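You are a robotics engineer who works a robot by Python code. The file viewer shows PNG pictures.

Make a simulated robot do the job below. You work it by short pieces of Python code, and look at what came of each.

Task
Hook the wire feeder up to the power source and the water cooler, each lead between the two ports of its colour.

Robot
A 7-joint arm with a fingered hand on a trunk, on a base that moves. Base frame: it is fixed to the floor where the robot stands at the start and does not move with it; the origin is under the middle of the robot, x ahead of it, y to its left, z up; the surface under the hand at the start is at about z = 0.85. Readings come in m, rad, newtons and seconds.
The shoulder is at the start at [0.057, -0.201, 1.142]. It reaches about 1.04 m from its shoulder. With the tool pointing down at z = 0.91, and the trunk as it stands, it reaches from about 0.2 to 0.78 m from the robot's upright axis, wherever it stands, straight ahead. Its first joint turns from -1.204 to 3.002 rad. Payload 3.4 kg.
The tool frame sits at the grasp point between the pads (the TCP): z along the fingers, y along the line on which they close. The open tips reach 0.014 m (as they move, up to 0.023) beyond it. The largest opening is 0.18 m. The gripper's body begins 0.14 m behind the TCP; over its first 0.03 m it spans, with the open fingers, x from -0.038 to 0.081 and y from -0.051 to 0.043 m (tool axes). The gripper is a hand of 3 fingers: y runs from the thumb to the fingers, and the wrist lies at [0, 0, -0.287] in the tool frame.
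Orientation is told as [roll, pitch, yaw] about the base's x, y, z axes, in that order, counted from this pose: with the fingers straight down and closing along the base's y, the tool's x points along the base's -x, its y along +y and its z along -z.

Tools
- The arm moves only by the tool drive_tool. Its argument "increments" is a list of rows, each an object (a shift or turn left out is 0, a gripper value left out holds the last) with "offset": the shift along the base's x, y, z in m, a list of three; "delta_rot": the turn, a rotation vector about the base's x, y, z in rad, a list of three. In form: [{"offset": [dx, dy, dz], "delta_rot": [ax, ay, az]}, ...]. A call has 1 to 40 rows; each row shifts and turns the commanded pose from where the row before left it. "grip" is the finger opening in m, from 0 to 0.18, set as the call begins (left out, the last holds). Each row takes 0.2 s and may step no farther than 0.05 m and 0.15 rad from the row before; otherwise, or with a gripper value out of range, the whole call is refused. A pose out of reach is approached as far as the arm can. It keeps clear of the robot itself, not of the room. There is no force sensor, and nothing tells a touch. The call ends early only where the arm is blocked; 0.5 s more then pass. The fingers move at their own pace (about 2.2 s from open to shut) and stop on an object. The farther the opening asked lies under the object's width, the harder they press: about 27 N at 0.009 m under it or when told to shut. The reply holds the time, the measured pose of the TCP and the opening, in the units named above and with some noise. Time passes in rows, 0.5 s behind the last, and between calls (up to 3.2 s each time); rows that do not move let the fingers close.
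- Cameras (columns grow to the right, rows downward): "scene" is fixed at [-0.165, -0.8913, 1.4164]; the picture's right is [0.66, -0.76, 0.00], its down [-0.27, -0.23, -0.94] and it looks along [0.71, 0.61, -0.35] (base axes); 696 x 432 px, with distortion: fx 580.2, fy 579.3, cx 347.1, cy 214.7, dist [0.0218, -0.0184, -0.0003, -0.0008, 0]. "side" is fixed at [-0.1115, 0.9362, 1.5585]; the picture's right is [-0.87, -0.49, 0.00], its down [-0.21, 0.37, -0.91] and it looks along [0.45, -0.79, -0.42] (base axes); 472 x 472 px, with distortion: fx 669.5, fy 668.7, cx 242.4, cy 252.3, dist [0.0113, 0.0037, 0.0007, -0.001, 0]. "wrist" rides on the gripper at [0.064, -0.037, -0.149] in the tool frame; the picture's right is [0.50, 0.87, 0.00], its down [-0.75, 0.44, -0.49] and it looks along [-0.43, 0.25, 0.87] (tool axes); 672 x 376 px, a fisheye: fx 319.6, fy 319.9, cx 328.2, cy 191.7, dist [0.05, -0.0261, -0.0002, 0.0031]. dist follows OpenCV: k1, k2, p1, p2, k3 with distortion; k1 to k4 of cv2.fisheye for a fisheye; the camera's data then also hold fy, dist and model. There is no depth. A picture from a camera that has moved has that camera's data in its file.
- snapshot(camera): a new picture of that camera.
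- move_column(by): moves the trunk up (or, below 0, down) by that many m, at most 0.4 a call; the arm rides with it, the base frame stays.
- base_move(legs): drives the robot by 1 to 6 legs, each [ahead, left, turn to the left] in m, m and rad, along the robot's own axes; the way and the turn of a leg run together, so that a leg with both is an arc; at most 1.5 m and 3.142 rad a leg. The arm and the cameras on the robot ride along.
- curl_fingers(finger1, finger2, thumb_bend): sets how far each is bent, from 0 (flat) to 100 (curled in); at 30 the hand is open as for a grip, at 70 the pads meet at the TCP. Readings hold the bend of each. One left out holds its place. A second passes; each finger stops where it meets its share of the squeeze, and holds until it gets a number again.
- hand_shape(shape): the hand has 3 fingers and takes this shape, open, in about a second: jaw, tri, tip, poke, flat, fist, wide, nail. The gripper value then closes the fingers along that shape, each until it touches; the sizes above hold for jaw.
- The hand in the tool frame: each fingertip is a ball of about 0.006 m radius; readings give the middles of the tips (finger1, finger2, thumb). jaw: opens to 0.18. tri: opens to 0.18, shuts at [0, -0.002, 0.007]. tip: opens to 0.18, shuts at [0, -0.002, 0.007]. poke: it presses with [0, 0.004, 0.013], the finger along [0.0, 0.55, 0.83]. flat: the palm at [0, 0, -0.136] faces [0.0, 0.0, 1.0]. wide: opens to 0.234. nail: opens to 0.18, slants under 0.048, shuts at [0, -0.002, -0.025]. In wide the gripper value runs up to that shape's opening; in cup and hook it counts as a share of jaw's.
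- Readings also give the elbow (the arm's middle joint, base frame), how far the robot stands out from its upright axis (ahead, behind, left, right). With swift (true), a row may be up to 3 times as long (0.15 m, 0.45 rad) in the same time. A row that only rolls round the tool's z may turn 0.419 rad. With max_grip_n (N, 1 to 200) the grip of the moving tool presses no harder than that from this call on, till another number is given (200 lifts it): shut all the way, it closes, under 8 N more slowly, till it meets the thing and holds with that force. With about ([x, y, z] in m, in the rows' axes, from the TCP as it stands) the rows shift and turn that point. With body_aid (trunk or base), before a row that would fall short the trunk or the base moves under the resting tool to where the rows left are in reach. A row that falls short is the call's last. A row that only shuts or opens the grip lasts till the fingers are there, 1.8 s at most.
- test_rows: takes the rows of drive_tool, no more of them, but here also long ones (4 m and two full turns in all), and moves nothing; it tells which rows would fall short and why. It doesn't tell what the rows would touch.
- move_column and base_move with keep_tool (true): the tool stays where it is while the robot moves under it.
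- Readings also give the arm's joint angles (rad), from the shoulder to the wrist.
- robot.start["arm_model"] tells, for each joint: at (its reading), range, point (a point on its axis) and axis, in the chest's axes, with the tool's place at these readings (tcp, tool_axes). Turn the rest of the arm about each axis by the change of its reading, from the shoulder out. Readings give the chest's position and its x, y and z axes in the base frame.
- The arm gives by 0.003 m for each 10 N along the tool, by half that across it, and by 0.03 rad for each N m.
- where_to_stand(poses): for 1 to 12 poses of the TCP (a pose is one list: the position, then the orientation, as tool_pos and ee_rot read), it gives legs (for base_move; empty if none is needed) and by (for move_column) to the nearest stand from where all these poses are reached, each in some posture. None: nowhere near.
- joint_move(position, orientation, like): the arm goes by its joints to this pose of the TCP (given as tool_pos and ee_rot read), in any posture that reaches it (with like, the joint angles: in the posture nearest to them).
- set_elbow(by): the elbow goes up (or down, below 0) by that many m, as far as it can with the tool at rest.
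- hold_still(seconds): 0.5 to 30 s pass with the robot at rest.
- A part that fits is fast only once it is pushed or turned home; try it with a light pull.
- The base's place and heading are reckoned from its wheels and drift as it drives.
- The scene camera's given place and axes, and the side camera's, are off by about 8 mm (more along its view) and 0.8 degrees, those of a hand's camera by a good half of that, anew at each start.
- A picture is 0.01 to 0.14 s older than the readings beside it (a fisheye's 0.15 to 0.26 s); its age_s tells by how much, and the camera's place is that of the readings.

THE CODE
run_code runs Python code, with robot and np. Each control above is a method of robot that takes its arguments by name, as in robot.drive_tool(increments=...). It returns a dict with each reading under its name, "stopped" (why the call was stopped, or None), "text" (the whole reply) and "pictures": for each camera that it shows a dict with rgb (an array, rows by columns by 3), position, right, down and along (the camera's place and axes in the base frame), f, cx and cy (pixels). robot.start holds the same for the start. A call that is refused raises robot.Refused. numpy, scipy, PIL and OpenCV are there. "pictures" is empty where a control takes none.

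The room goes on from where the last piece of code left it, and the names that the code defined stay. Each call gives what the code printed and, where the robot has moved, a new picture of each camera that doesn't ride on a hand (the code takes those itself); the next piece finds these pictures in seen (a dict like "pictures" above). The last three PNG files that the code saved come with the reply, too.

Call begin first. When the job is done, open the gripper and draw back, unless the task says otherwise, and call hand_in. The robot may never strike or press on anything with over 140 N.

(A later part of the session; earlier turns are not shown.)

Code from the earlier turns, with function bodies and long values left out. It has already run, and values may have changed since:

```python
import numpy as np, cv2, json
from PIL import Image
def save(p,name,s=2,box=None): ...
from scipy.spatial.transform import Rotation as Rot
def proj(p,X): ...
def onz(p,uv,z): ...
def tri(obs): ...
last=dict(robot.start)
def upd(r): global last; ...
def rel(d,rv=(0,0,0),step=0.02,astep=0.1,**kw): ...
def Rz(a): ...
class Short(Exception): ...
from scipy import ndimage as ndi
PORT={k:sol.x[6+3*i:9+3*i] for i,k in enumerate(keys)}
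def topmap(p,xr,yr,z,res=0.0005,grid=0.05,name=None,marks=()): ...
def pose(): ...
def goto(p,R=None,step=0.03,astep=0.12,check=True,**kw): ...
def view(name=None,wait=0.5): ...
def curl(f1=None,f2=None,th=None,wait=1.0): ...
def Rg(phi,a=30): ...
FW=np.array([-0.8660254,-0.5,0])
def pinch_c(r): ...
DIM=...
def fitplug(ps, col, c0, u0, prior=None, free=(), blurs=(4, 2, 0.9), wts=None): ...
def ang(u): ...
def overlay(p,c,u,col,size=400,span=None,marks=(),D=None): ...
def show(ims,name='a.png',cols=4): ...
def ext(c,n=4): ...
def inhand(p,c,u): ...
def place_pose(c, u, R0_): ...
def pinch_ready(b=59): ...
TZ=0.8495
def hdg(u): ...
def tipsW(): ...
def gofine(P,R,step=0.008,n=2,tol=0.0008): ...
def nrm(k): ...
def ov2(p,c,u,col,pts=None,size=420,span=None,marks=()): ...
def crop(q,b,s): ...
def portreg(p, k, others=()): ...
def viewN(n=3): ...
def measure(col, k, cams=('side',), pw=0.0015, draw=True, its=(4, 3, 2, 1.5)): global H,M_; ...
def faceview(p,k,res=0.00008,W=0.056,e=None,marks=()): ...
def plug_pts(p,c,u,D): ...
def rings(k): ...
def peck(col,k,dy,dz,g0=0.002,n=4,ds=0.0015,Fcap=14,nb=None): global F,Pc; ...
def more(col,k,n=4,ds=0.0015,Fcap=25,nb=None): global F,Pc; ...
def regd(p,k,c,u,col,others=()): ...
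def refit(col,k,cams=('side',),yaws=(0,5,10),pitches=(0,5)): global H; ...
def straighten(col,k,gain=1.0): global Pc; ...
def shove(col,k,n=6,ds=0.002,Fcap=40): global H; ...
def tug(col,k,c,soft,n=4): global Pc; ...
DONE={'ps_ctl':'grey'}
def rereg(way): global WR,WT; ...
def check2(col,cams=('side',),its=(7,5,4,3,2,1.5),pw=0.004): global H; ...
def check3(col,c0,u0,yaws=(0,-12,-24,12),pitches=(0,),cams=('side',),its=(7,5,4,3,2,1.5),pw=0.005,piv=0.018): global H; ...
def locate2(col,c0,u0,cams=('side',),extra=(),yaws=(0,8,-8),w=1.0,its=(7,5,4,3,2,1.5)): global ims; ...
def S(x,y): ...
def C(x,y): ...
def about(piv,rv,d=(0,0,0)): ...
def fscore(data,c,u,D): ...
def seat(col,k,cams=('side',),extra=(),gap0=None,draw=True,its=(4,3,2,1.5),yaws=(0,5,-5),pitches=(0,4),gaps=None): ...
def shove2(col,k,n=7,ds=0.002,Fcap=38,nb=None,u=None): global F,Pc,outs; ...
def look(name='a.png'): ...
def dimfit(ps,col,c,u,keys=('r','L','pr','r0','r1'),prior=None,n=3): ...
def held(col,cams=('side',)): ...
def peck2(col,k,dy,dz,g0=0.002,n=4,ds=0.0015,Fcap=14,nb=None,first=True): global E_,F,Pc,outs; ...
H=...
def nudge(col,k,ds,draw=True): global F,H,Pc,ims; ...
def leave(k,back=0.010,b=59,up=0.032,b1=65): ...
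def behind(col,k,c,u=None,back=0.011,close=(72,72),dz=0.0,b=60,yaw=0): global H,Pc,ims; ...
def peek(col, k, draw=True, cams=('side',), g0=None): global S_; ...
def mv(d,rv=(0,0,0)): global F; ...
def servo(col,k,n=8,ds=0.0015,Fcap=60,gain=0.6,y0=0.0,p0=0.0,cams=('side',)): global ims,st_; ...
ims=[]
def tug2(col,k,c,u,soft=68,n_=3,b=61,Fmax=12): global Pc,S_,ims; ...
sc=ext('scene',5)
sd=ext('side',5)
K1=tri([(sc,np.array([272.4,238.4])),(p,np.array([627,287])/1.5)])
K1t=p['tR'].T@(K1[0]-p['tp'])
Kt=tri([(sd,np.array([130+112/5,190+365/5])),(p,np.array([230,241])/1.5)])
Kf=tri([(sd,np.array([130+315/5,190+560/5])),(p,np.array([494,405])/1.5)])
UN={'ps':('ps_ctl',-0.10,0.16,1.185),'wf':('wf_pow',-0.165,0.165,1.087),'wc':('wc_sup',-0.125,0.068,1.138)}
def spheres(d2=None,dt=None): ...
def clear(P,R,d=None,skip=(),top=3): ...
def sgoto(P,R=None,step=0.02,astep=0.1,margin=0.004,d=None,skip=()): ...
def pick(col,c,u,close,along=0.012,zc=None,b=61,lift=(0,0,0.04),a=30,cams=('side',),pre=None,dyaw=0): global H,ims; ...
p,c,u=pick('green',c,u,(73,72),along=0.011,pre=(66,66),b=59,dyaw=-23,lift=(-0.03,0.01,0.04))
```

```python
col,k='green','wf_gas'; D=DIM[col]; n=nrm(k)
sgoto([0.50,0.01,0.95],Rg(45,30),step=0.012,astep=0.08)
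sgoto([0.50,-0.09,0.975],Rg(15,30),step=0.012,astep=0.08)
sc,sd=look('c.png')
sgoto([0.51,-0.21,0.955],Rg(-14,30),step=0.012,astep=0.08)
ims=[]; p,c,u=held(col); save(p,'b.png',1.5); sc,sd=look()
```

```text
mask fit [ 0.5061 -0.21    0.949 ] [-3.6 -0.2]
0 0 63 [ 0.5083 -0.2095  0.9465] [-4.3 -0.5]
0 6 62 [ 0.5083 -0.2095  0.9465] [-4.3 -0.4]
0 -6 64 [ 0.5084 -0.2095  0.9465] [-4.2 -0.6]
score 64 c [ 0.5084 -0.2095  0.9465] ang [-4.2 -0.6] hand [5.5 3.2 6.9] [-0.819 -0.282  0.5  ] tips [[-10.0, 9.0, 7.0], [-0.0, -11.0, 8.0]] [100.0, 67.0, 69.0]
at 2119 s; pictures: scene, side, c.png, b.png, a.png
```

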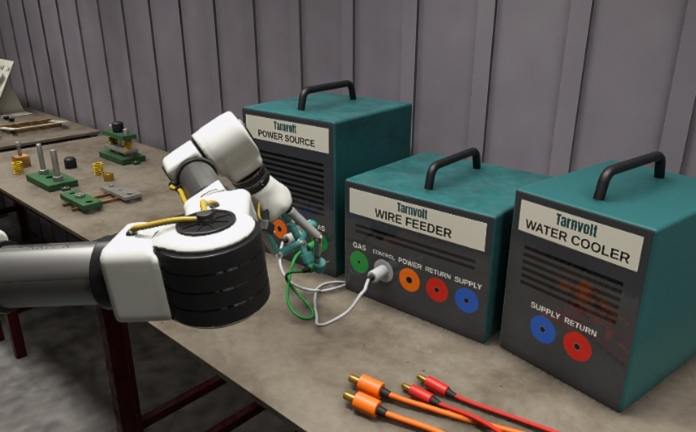

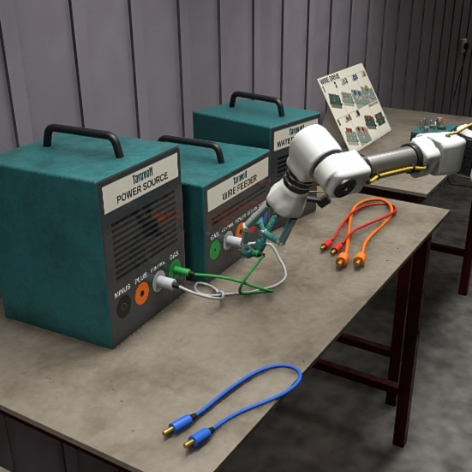

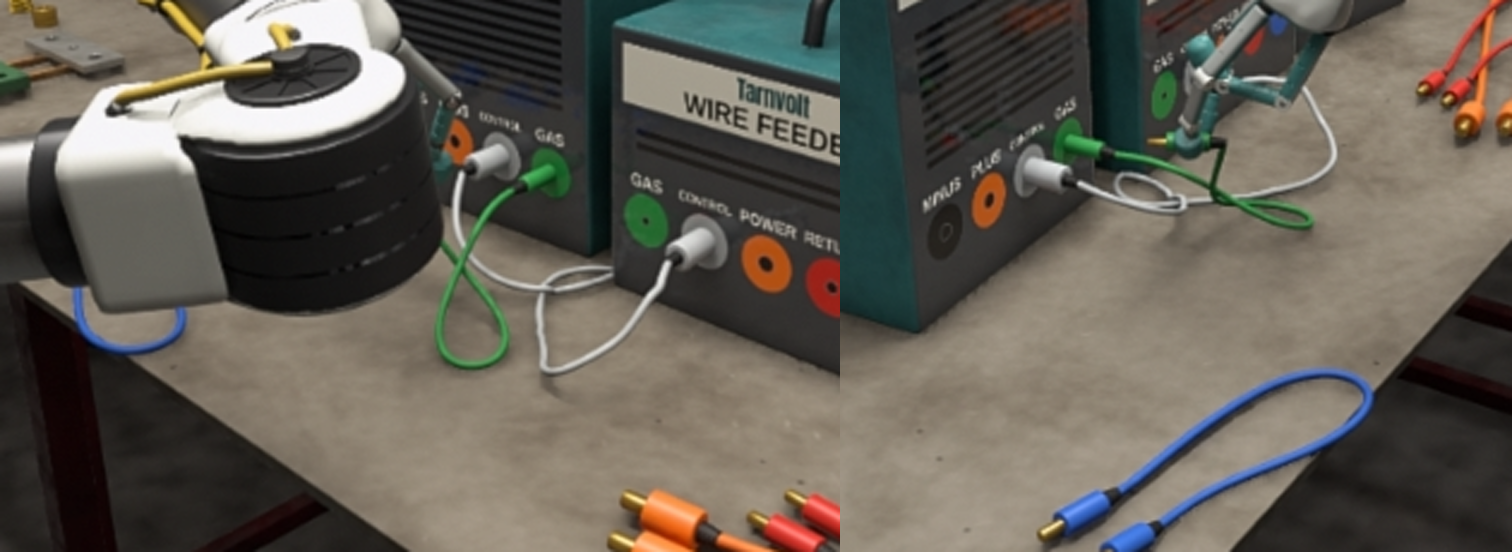

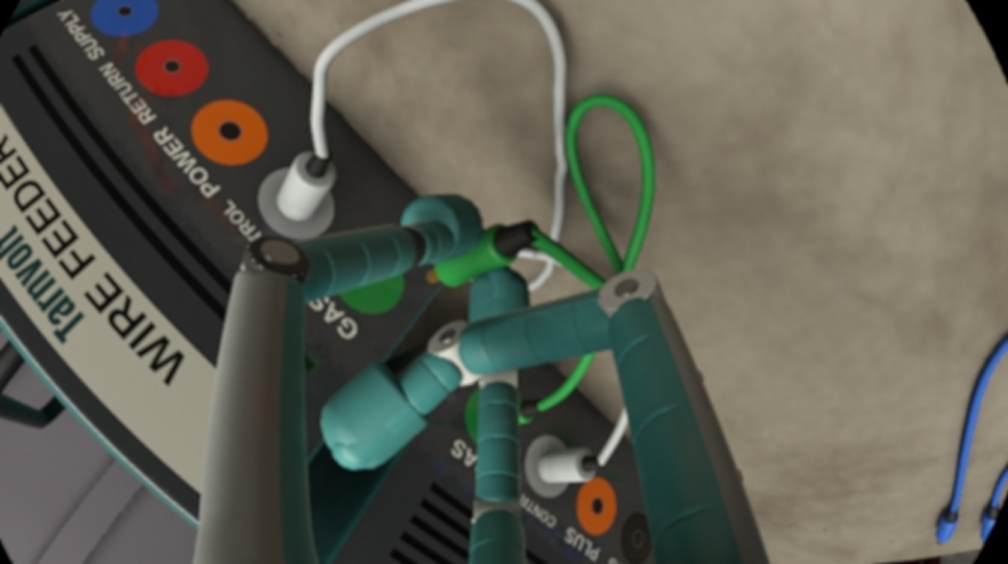

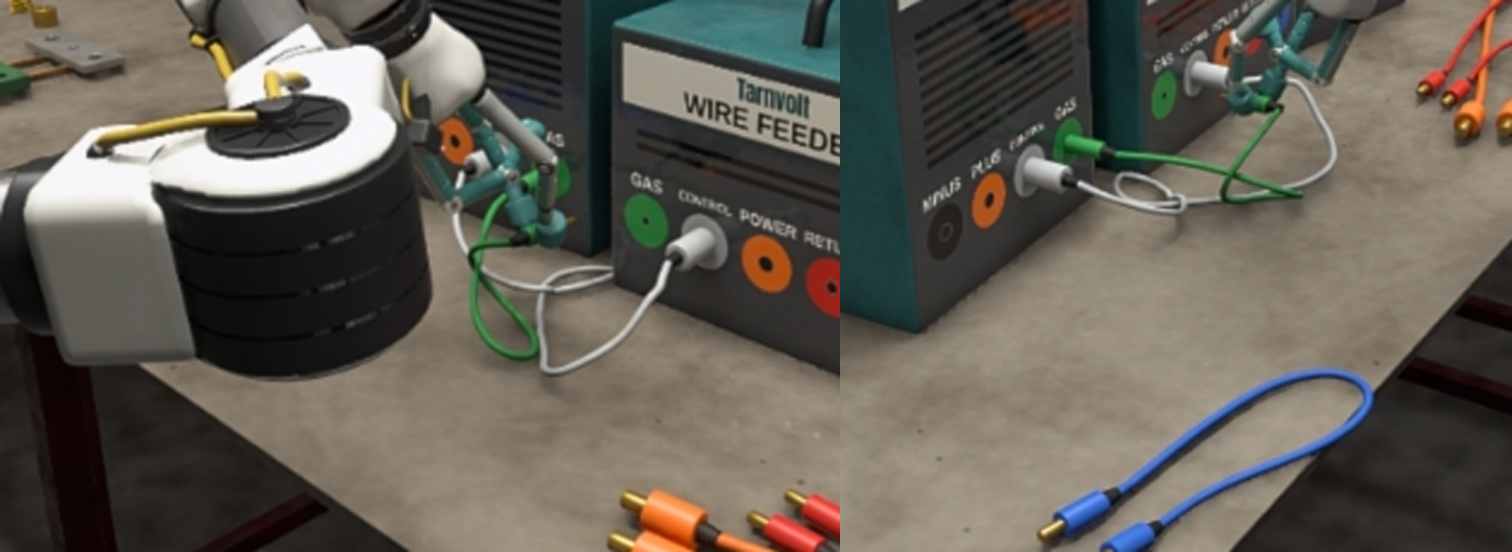

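```python
sgoto([0.47,-0.17,1.05],Rg(-14,30),step=0.012,astep=0.08); robot.hold_still(seconds=1.0)
sc,sd=look('c.png')
sgoto([0.44,-0.15,1.10],Rg(-14,30),step=0.01,astep=0.08); robot.hold_still(seconds=1.0)
p=view(); save(p,'b.png',1.5); sc,sd=look()
```

```text
at 2126 s; pictures: scene, side, c.png, b.png, a.png
```

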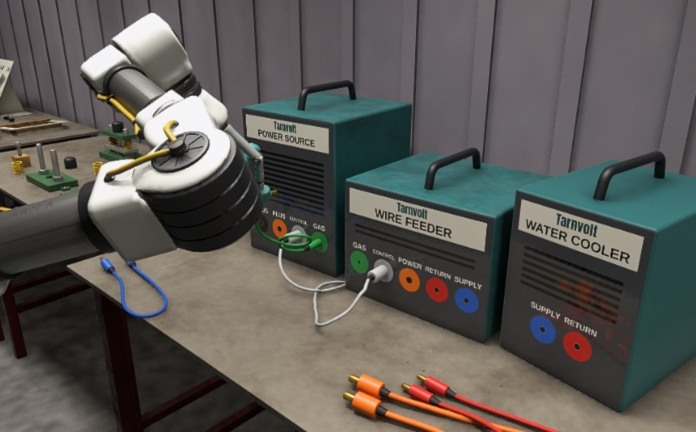

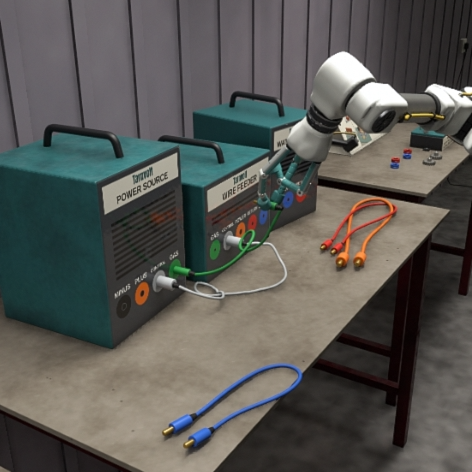

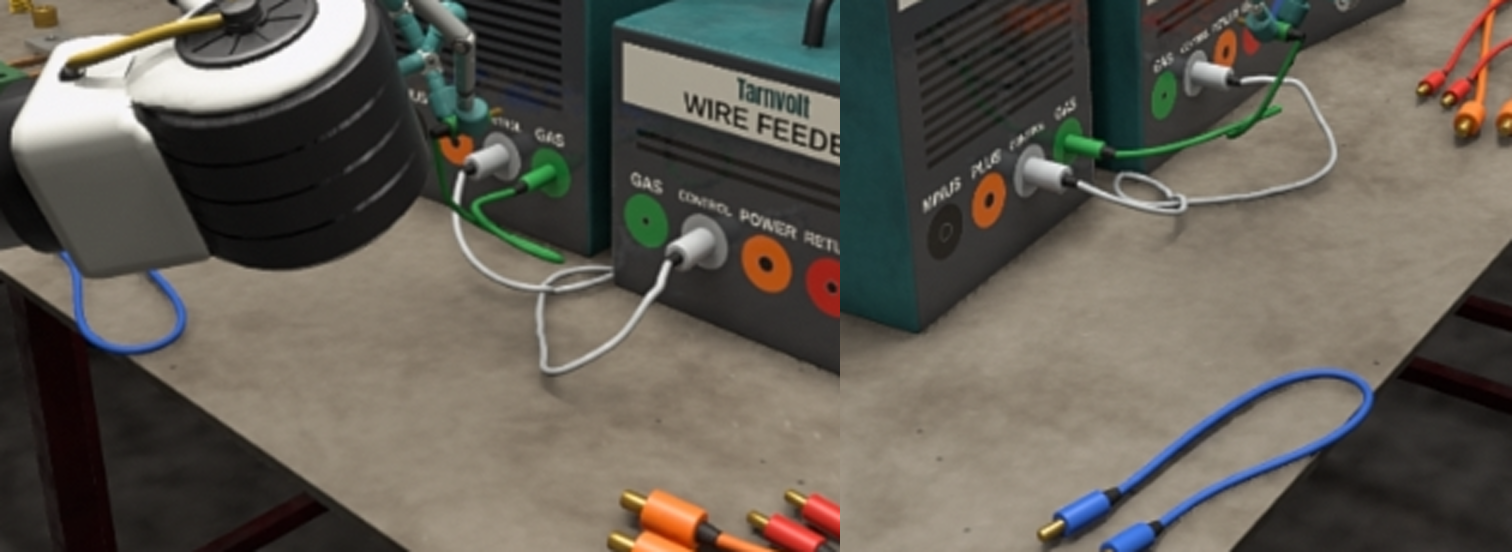

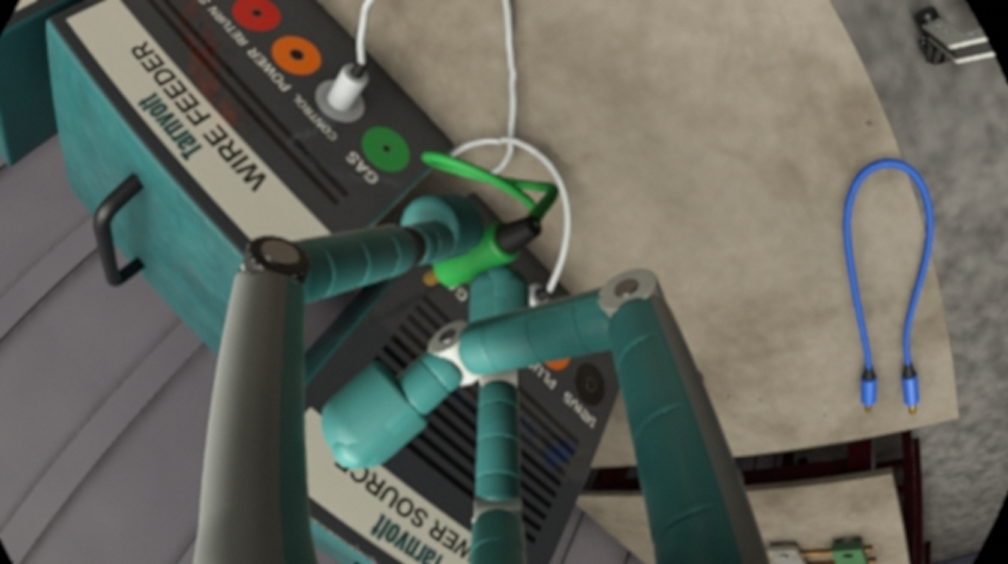

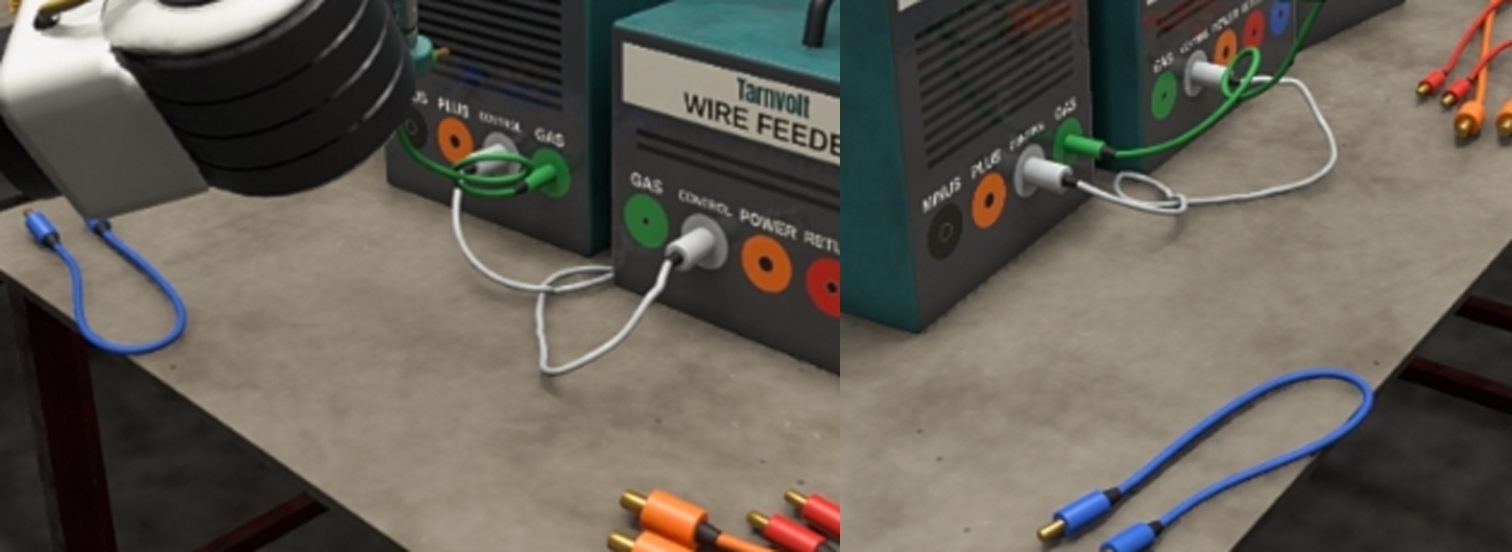

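```python
sgoto([0.46,-0.18,1.03],Rg(-14,30),step=0.012)
sgoto([0.49,-0.22,0.95],Rg(-14,30),step=0.012)
ims=[]; p,c,u=held(col)
P_,R_=place_pose(PORT[k]-n*(D['L']+D['pL']+0.035),n,Rg(-10,30)); print(P_,np.degrees(np.arccos(-R_[2,2])),clear(P_+n*0.045,R_))
sgoto(P_,R_,step=0.01,astep=0.08)
ims=[]; measure(col,k); show([cv2.resize(i,(500,500)) for i in ims],'c.png',4); save(M_['p'],'b.png',1.5); sc,sd=look()
```

```text
mask fit [ 0.4988 -0.2228  0.9426] [ -3.9 -27.6]
0 0 8 [ 0.4985 -0.2233  0.9433] [ -7.1 -26.1]
0 6 12 [ 0.4988 -0.2234  0.9428] [ -9.8 -22.1]
0 -6 6 [ 0.4994 -0.2232  0.9445] [ -6.6 -30.1]
score 12 c [ 0.4988 -0.2234  0.9428] ang [ -9.8 -22.1] hand [-4.2 -4.3 10.2] [-0.567 -0.242  0.788] tips [[-4.0, 0.0, 5.0], [-0.0, -6.0, 6.0]] [100.0, 71.0, 69.0]
[ 0.5339 -0.2276  0.9256] 51.99744751038993 [(0.023, 'thk', 'wf_ctl'), (0.0265, 'thc', 'wf_ctl'), (0.0353, 'f2c', 'wf')]
gap 36.8 dy -2.7 dz 0.6 yaw -0.4 pitch -0.9 | hand [-3.  -4.9  8.7] off [0.1 0.5 0.9] [([-0.4, 1.2], -20), ([-0.3, 0.2], 4)]
at 2135 s; pictures: scene, side, c.png, b.png, a.png
```

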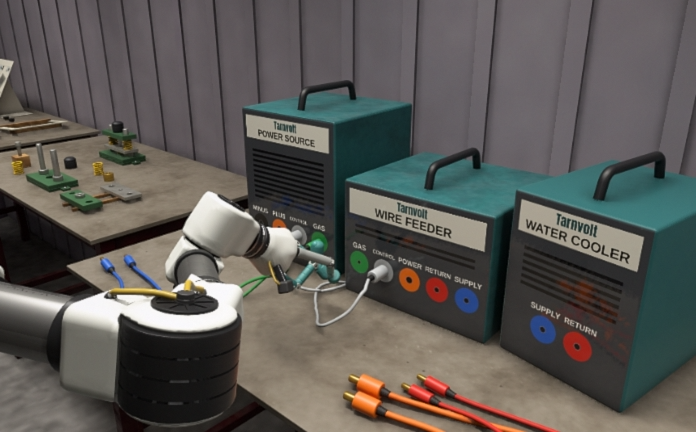

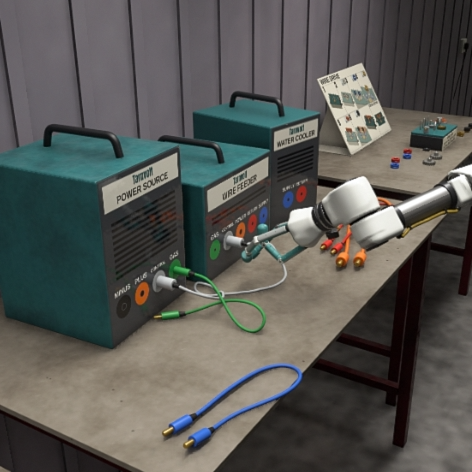

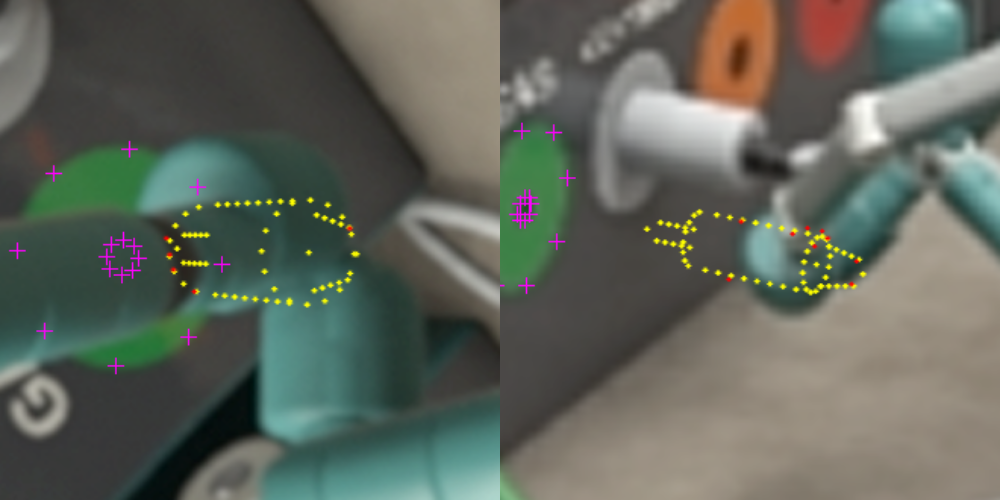

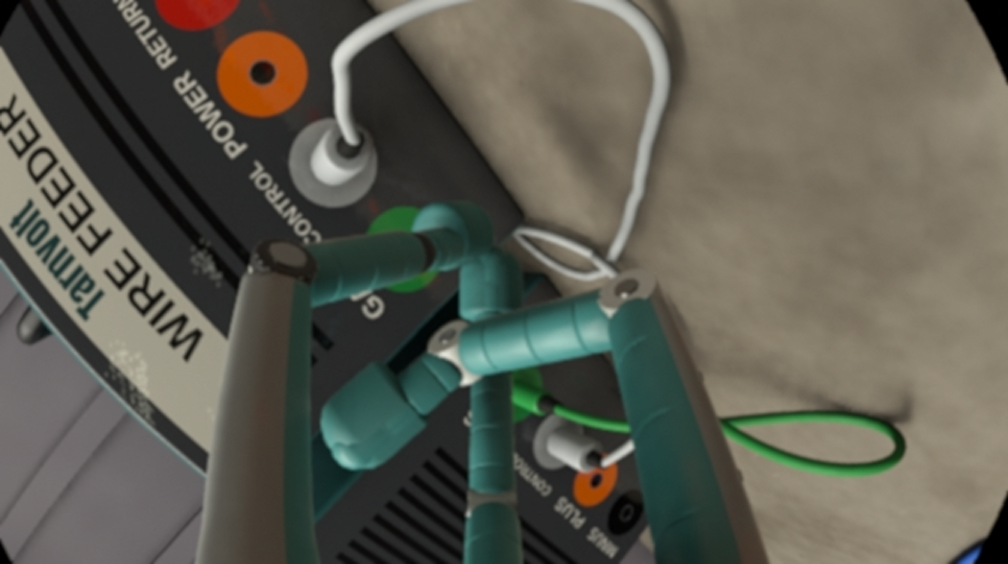

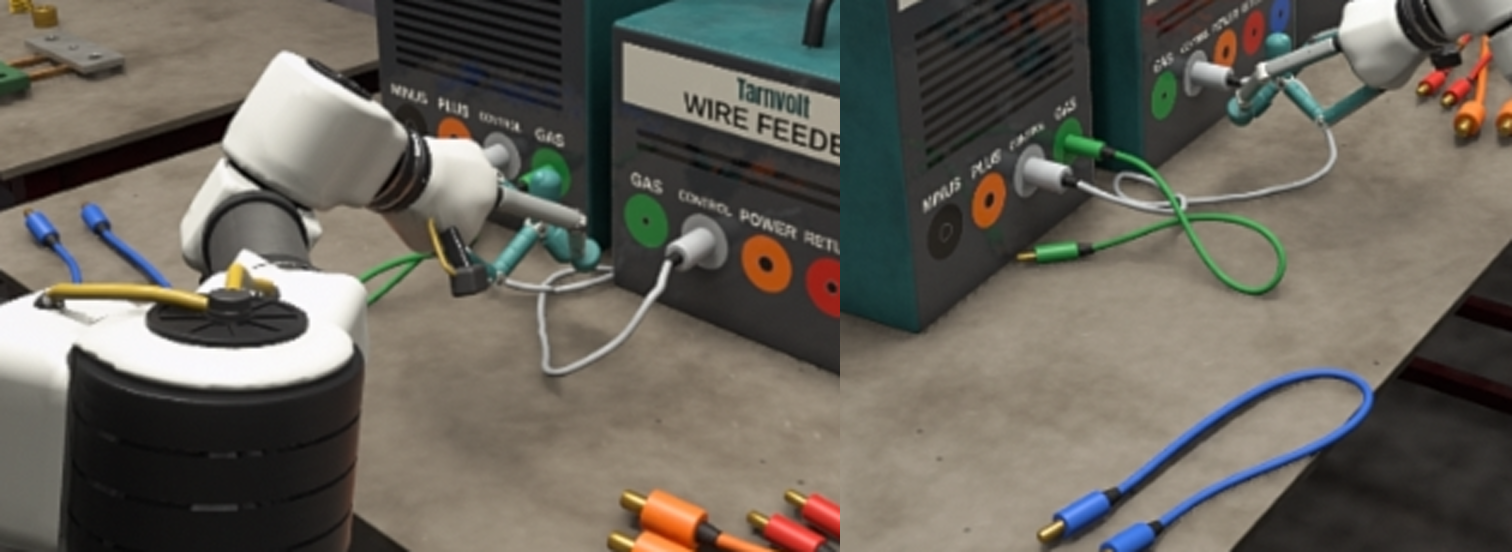

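```python
print(last['elbow'])
sgoto([0.50,-0.2,1.0],Rg(-10,35),step=0.015,astep=0.08)
upd(robot.set_elbow(by=0.12)); print(last['elbow'])
pinch_ready(59)
sgoto([0.50,-0.06,1.0],Rg(10,30),step=0.02)
p=viewN(2); save(p,'b.png',1.5); Image.fromarray(topmap(p,(0.36,0.68),(-0.24,0.10),TZ+0.004,res=0.0004)).save('c.png'); sc,sd=look()
```

```text
[0.058, -0.4956, 1.124]
goto err [ 0.0002 -0.0025 -0.0019] 0.004 None
[0.0896, -0.4368, 1.3052]
at 2146 s; pictures: scene, side, b.png, c.png, a.png
```

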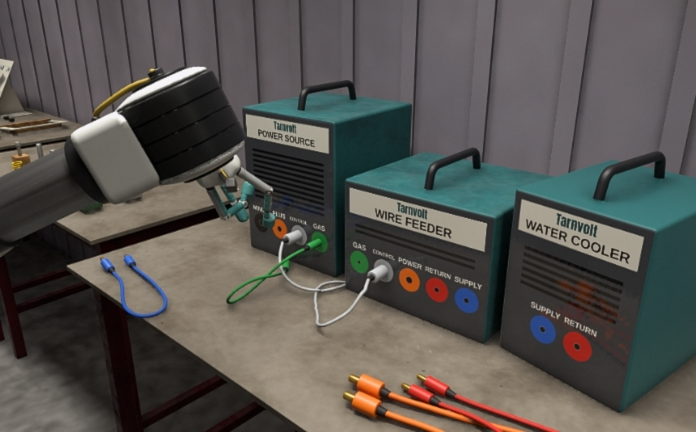

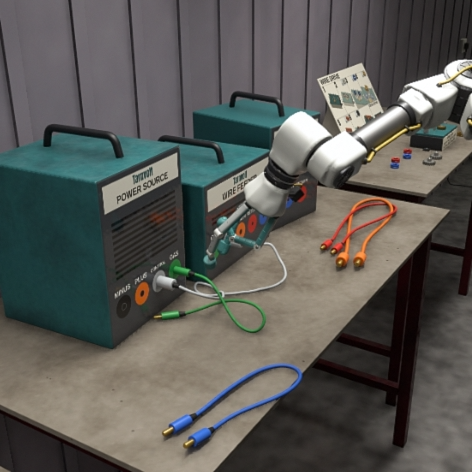

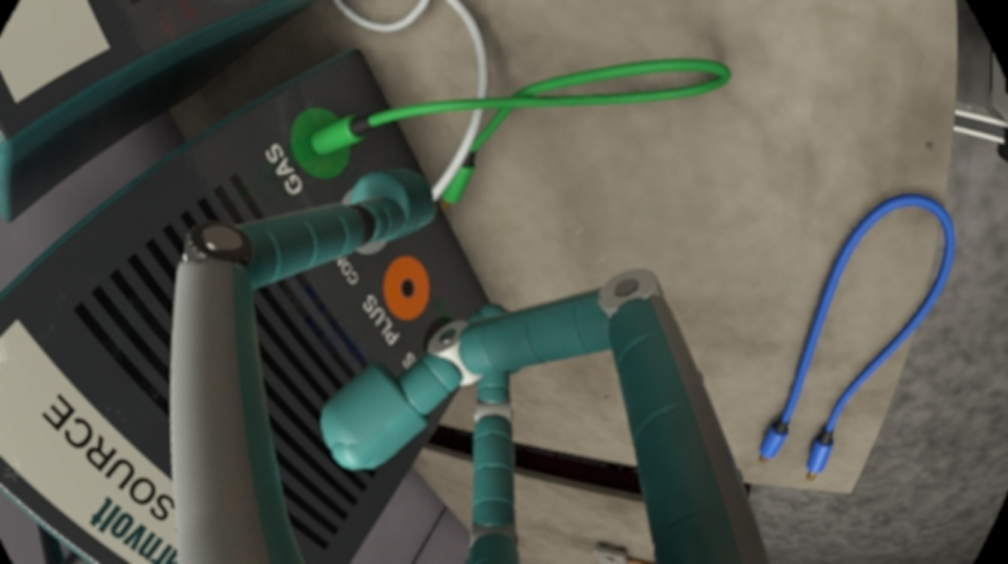

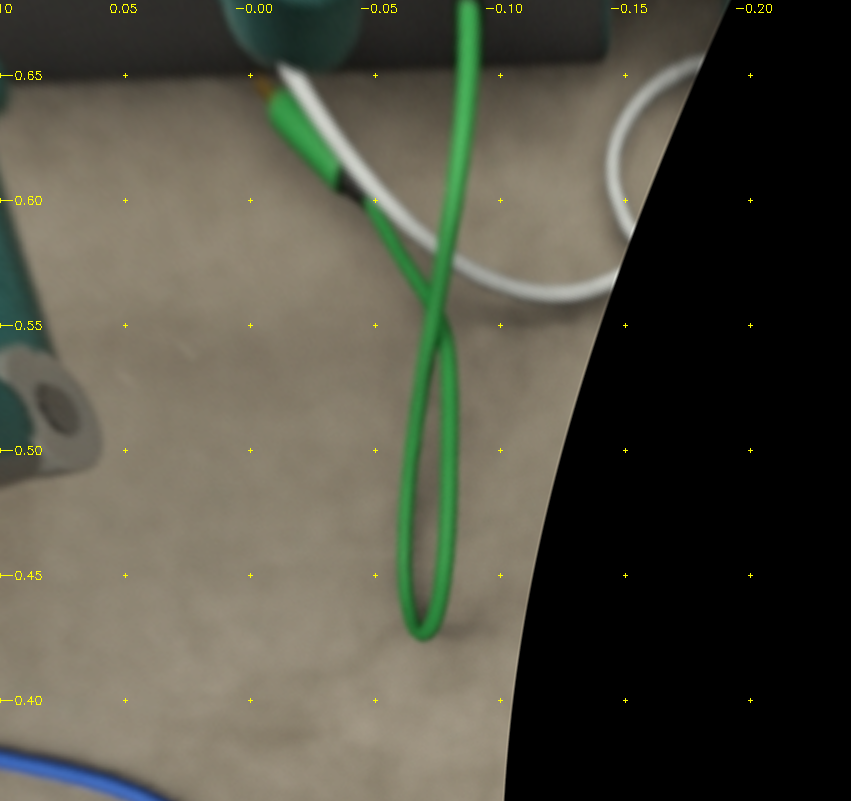

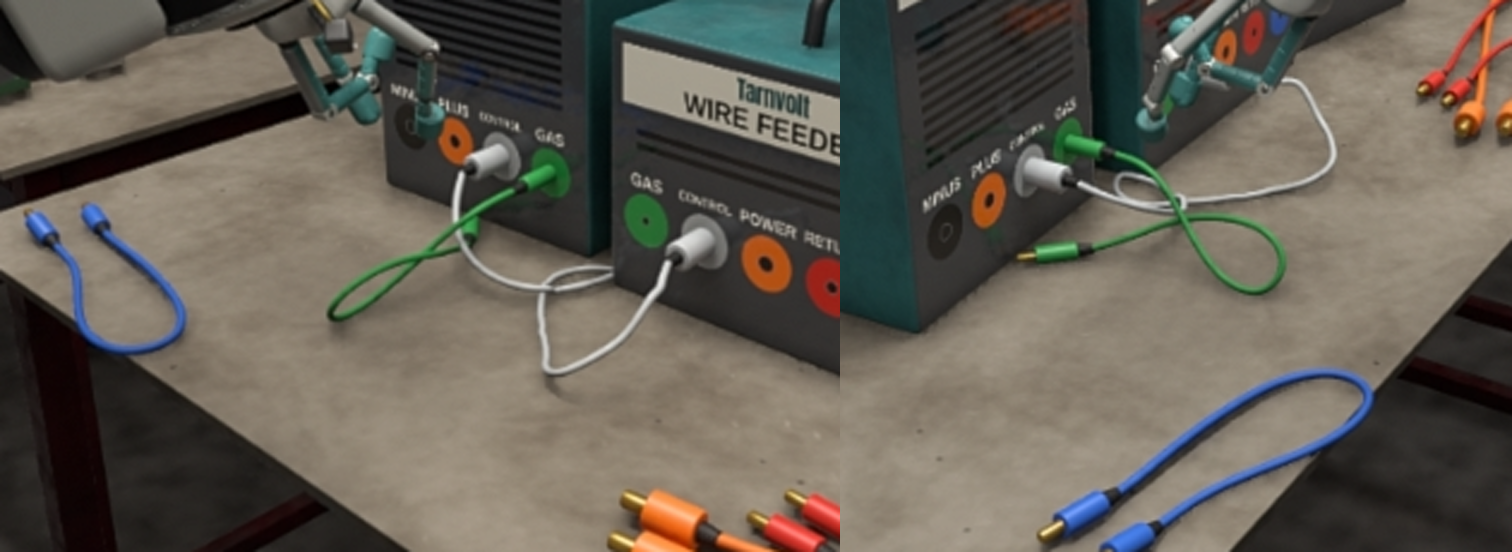

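```python
sd=ext('side',5); sc=ext('scene',5)
Z=lambda L: np.array([((x-840+0.5)/2.4-0.5+80,(y+0.5)/2.4-0.5+210) for x,y in L])
s1=Z([(1115,156),(1160,180),(1185,215),(1205,255),(1235,287),(1262,292)]); s2=Z([(1283,265),(1270,235),(1230,217),(1185,219),(1140,235),(1092,247)])
w1=np.array([(370,120),(420,110),(470,105),(520,103),(600,101),(660,97),(700,91),(720,83),(727,73)])/1.5
w2=np.array([(727,73),(715,66),(680,64),(620,71),(560,82),(520,98),(495,124),(474,152)])/1.5
def match(pa,pts,pb,poly):
    t=np.linspace(0,len(poly)-1,200); Q=np.c_[np.interp(t,range(len(poly)),poly[:,0]),np.interp(t,range(len(poly)),poly[:,1])]; out=[]
    for a in pts:
        r=[tri([(pa,a),(pb,q)]) for q in Q]; b=min(r,key=lambda z:sum(z[1])); out.append(b[0]); print(b[0].round(4),b[1])
    return np.array(out)
A1=match(sd,s1,p,w1); print(); A2=match(sd,s2,p,w2)
```

```text
[ 0.6051 -0.102   0.9209] [0.0, 0.0]
[ 0.554  -0.0941  0.9133] [0.0, 0.1]
[ 0.5218 -0.0815  0.8936] [0.0, 0.0]
[ 0.4949 -0.0682  0.8687] [0.1, 0.1]
[ 0.4613 -0.0598  0.8516] [0.1, 0.2]
[ 0.4367 -0.0619  0.8528] [0.0, 0.0]

[ 0.4245 -0.0757  0.8749] [0.0, 0.0]
[ 0.4427 -0.087   0.8927] [0.0, 0.1]
[ 0.4828 -0.0898  0.898 ] [0.1, 0.3]
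[ 0.5238 -0.0846  0.8876] [0.1, 0.1]
[ 0.5596 -0.0684  0.8704] [0.0, 0.1]
[ 0.5947 -0.0467  0.8594] [0.3, 0.6]
at 2146 s; pictures: none, as the robot has not moved
```

```python
R_=Rg(0,30); G=np.array([0.474,-0.0895,0.897]); P_=G-R_@pinch_c(0.003)
sgoto(P_+[0,0,0.04],R_); curl(None,63,63,wait=0.5); sgoto(P_+[0,0,0.01],R_,step=0.008); gofine(P_,R_,step=0.005,n=1)
p1=view(); curl(None,72,72); p2=view(); print(last['fingertips'],last['bend'])
sgoto([0.462,-0.105,0.892],Rg(25,30),step=0.008,astep=0.06); p3=view()
sgoto([0.455,-0.12,0.878],Rg(50,30),step=0.008,astep=0.06); p4=view()
show([crop(q,(160,20,560,300),1.5) for q in (p1,p2,p3,p4)],'b.png',2); sc,sd=look()
```

```text
goto err [-0.0029 -0.0011  0.0018] 0.001 None
[[-0.0386, -0.0221, -0.0703], [-0.006, 0.0064, 0.0063], [0.0007, -0.0064, 0.0066]] [100.0, 69.0, 70.0]
at 2161 s; pictures: scene, side, b.png, a.png
```

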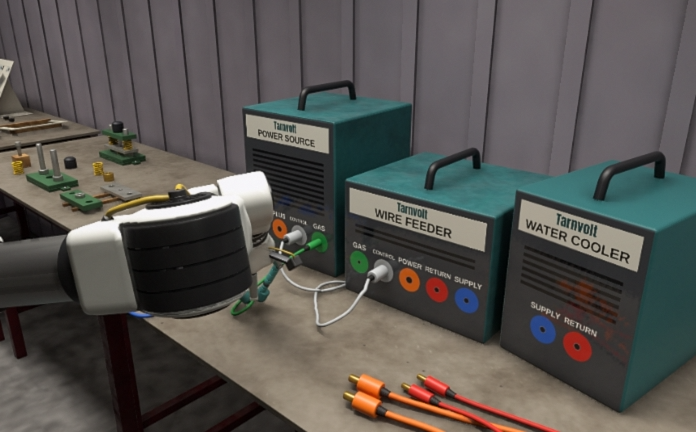

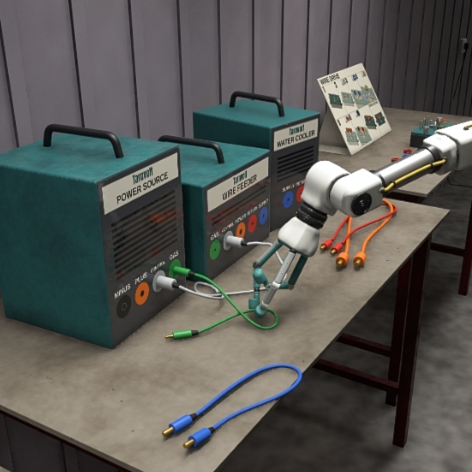

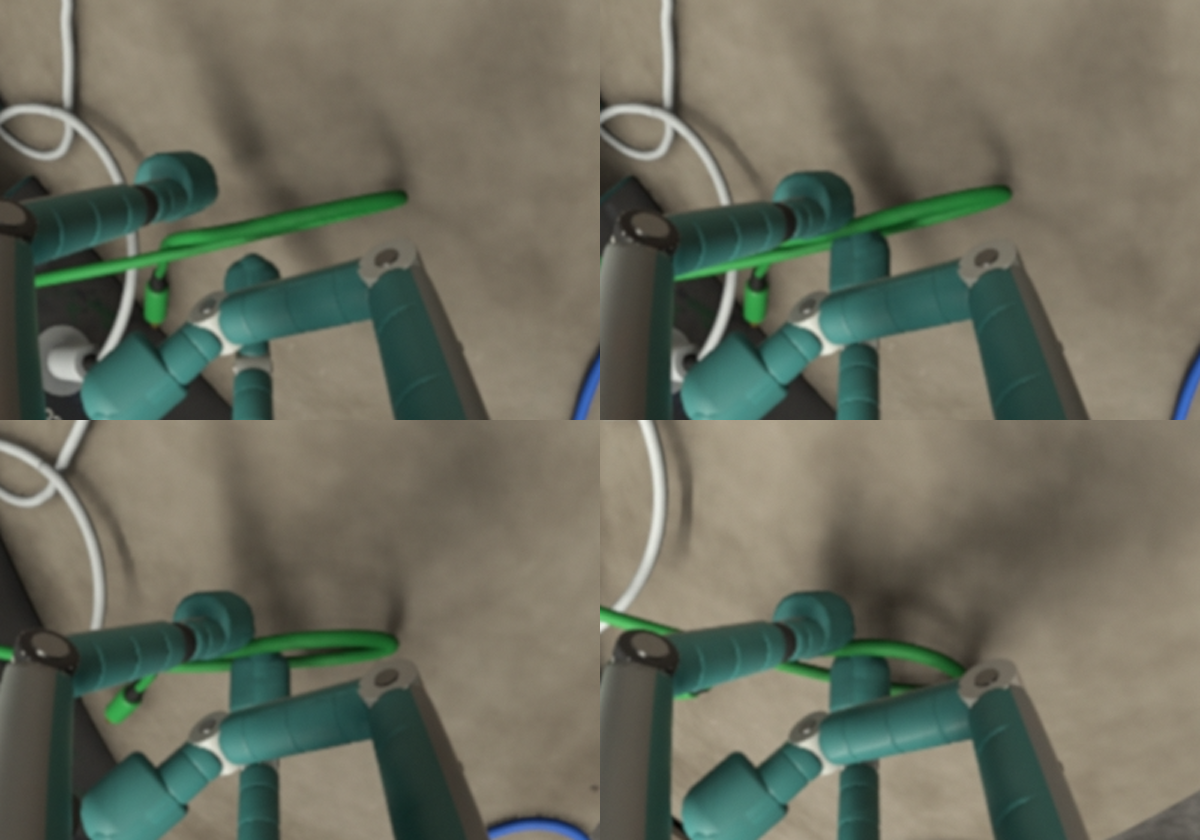

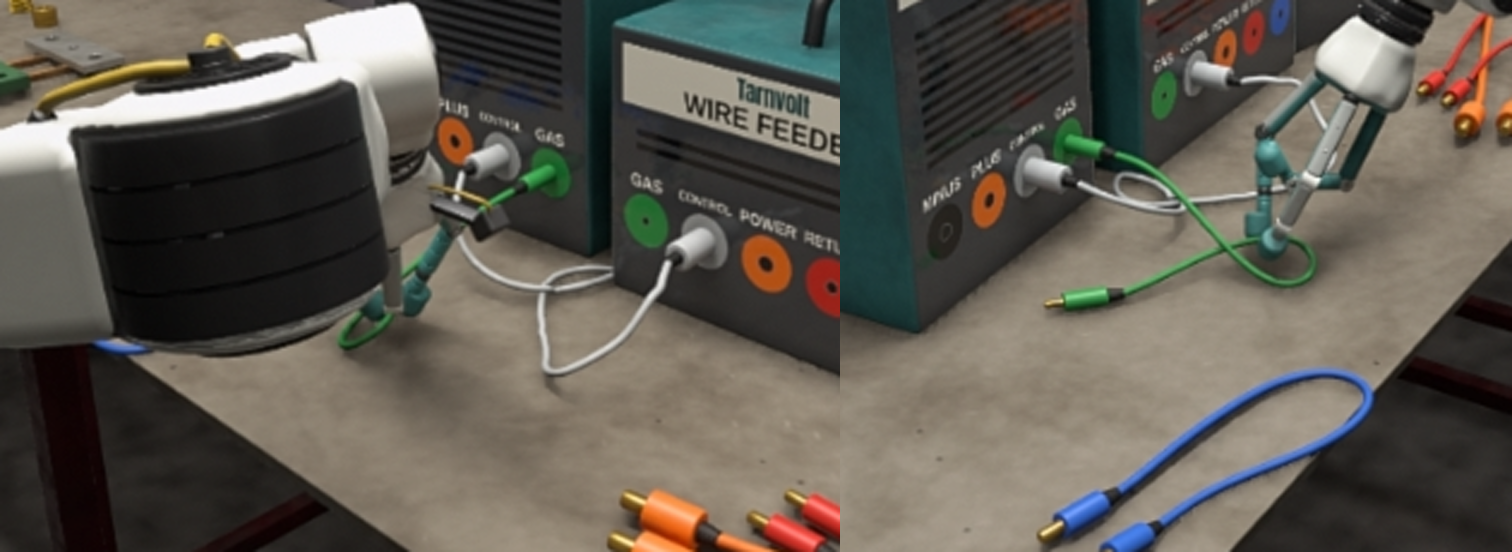

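```python
sgoto([0.447,-0.122,0.868],Rg(65,30),step=0.008,astep=0.06); robot.hold_still(seconds=2.0)
curl(None,65,65,wait=0.5); curl(None,62,62,wait=0.5); rel([0,-0.004,0.06],step=0.008)
sgoto([0.49,-0.03,0.96],Rg(60,30),step=0.015)
p=viewN(2); save(p,'b.png',1.5); sc,sd=look()
```

```text
at 2172 s; pictures: scene, side, b.png, a.png
```

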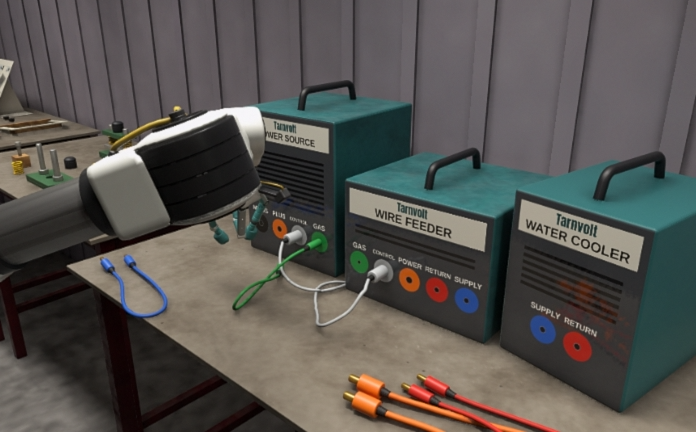

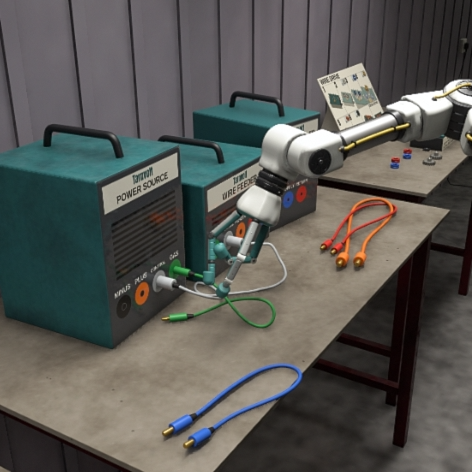

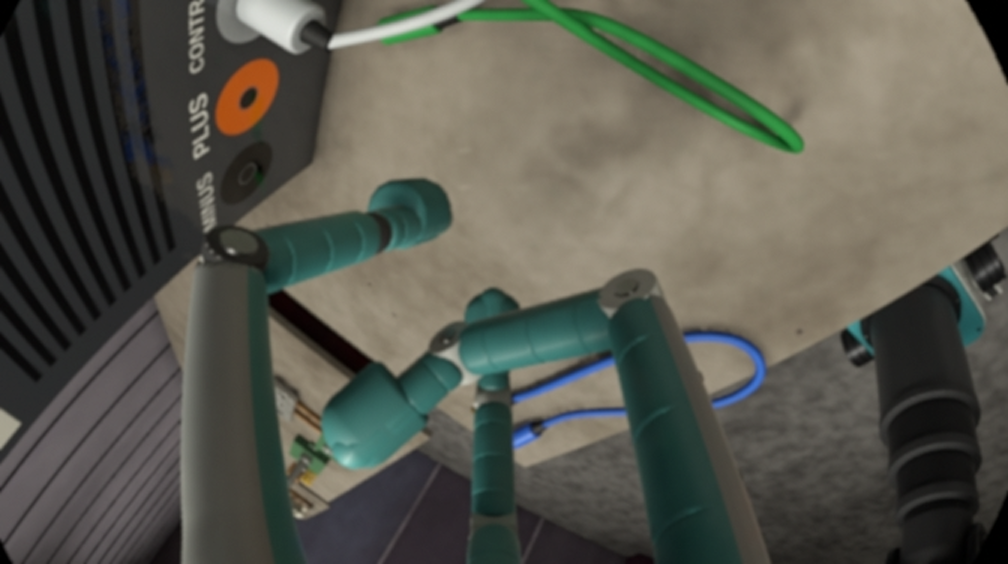

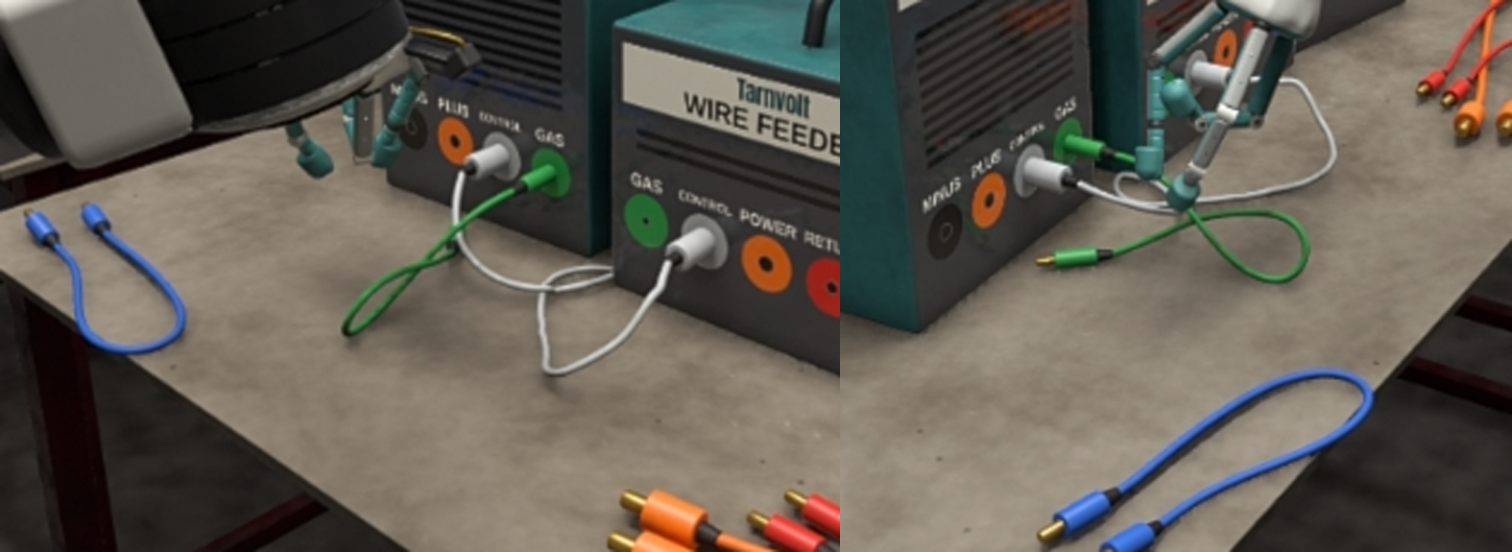

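```python
sgoto([0.50,-0.06,1.0],Rg(10,30),step=0.02)
p=viewN(2); sd=ext('side',5)
def greenline(q,col='green'):
    f=q['rgb'].astype(float); r,g,b=f[...,0],f[...,1],f[...,2]
    if col=='green': return (g-np.maximum(r,b))/(g+20)
    if col=='blue': return (b-np.maximum(r,g))/(b+20)
    return (r-np.maximum(g,b))/(r+20)
s2=Z([(1305,245),(1290,222),(1260,212),(1225,216),(1195,226),(1150,241),(1118,252)])
Gw=ndi.gaussian_filter(greenline(p),0.7)
for a in s2:
    zs=np.linspace(0.85,0.93,161); P=np.array([onz(sd,a,z) for z in zs]); uv=proj(p,P); v=ndi.map_coordinates(Gw,[uv[:,1],uv[:,0]],order=1)
    pk=[i for i in range(1,160) if v[i]>0.25 and v[i]>=v[i-1] and v[i]>v[i+1]]; print([(P[i].round(3).tolist(),round(v[i],2).item()) for i in pk])
save(p,'b.png',1.5); sc,sd=look()
```

```text
[([0.42, -0.106, 0.88], 0.48), ([0.417, -0.1, 0.884], 0.46)]
[([0.436, -0.11, 0.896], 0.45), ([0.429, -0.096, 0.904], 0.46)]
[([0.463, -0.107, 0.9], 0.46), ([0.456, -0.093, 0.908], 0.44)]
[([0.493, -0.1, 0.892], 0.46), ([0.487, -0.089, 0.898], 0.45)]
[([0.517, -0.089, 0.881], 0.48)]
[([0.559, -0.083, 0.857], 0.45), ([0.549, -0.068, 0.867], 0.46)]
[([0.572, -0.051, 0.859], 0.45)]
at 2175 s; pictures: scene, side, b.png, a.png
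```

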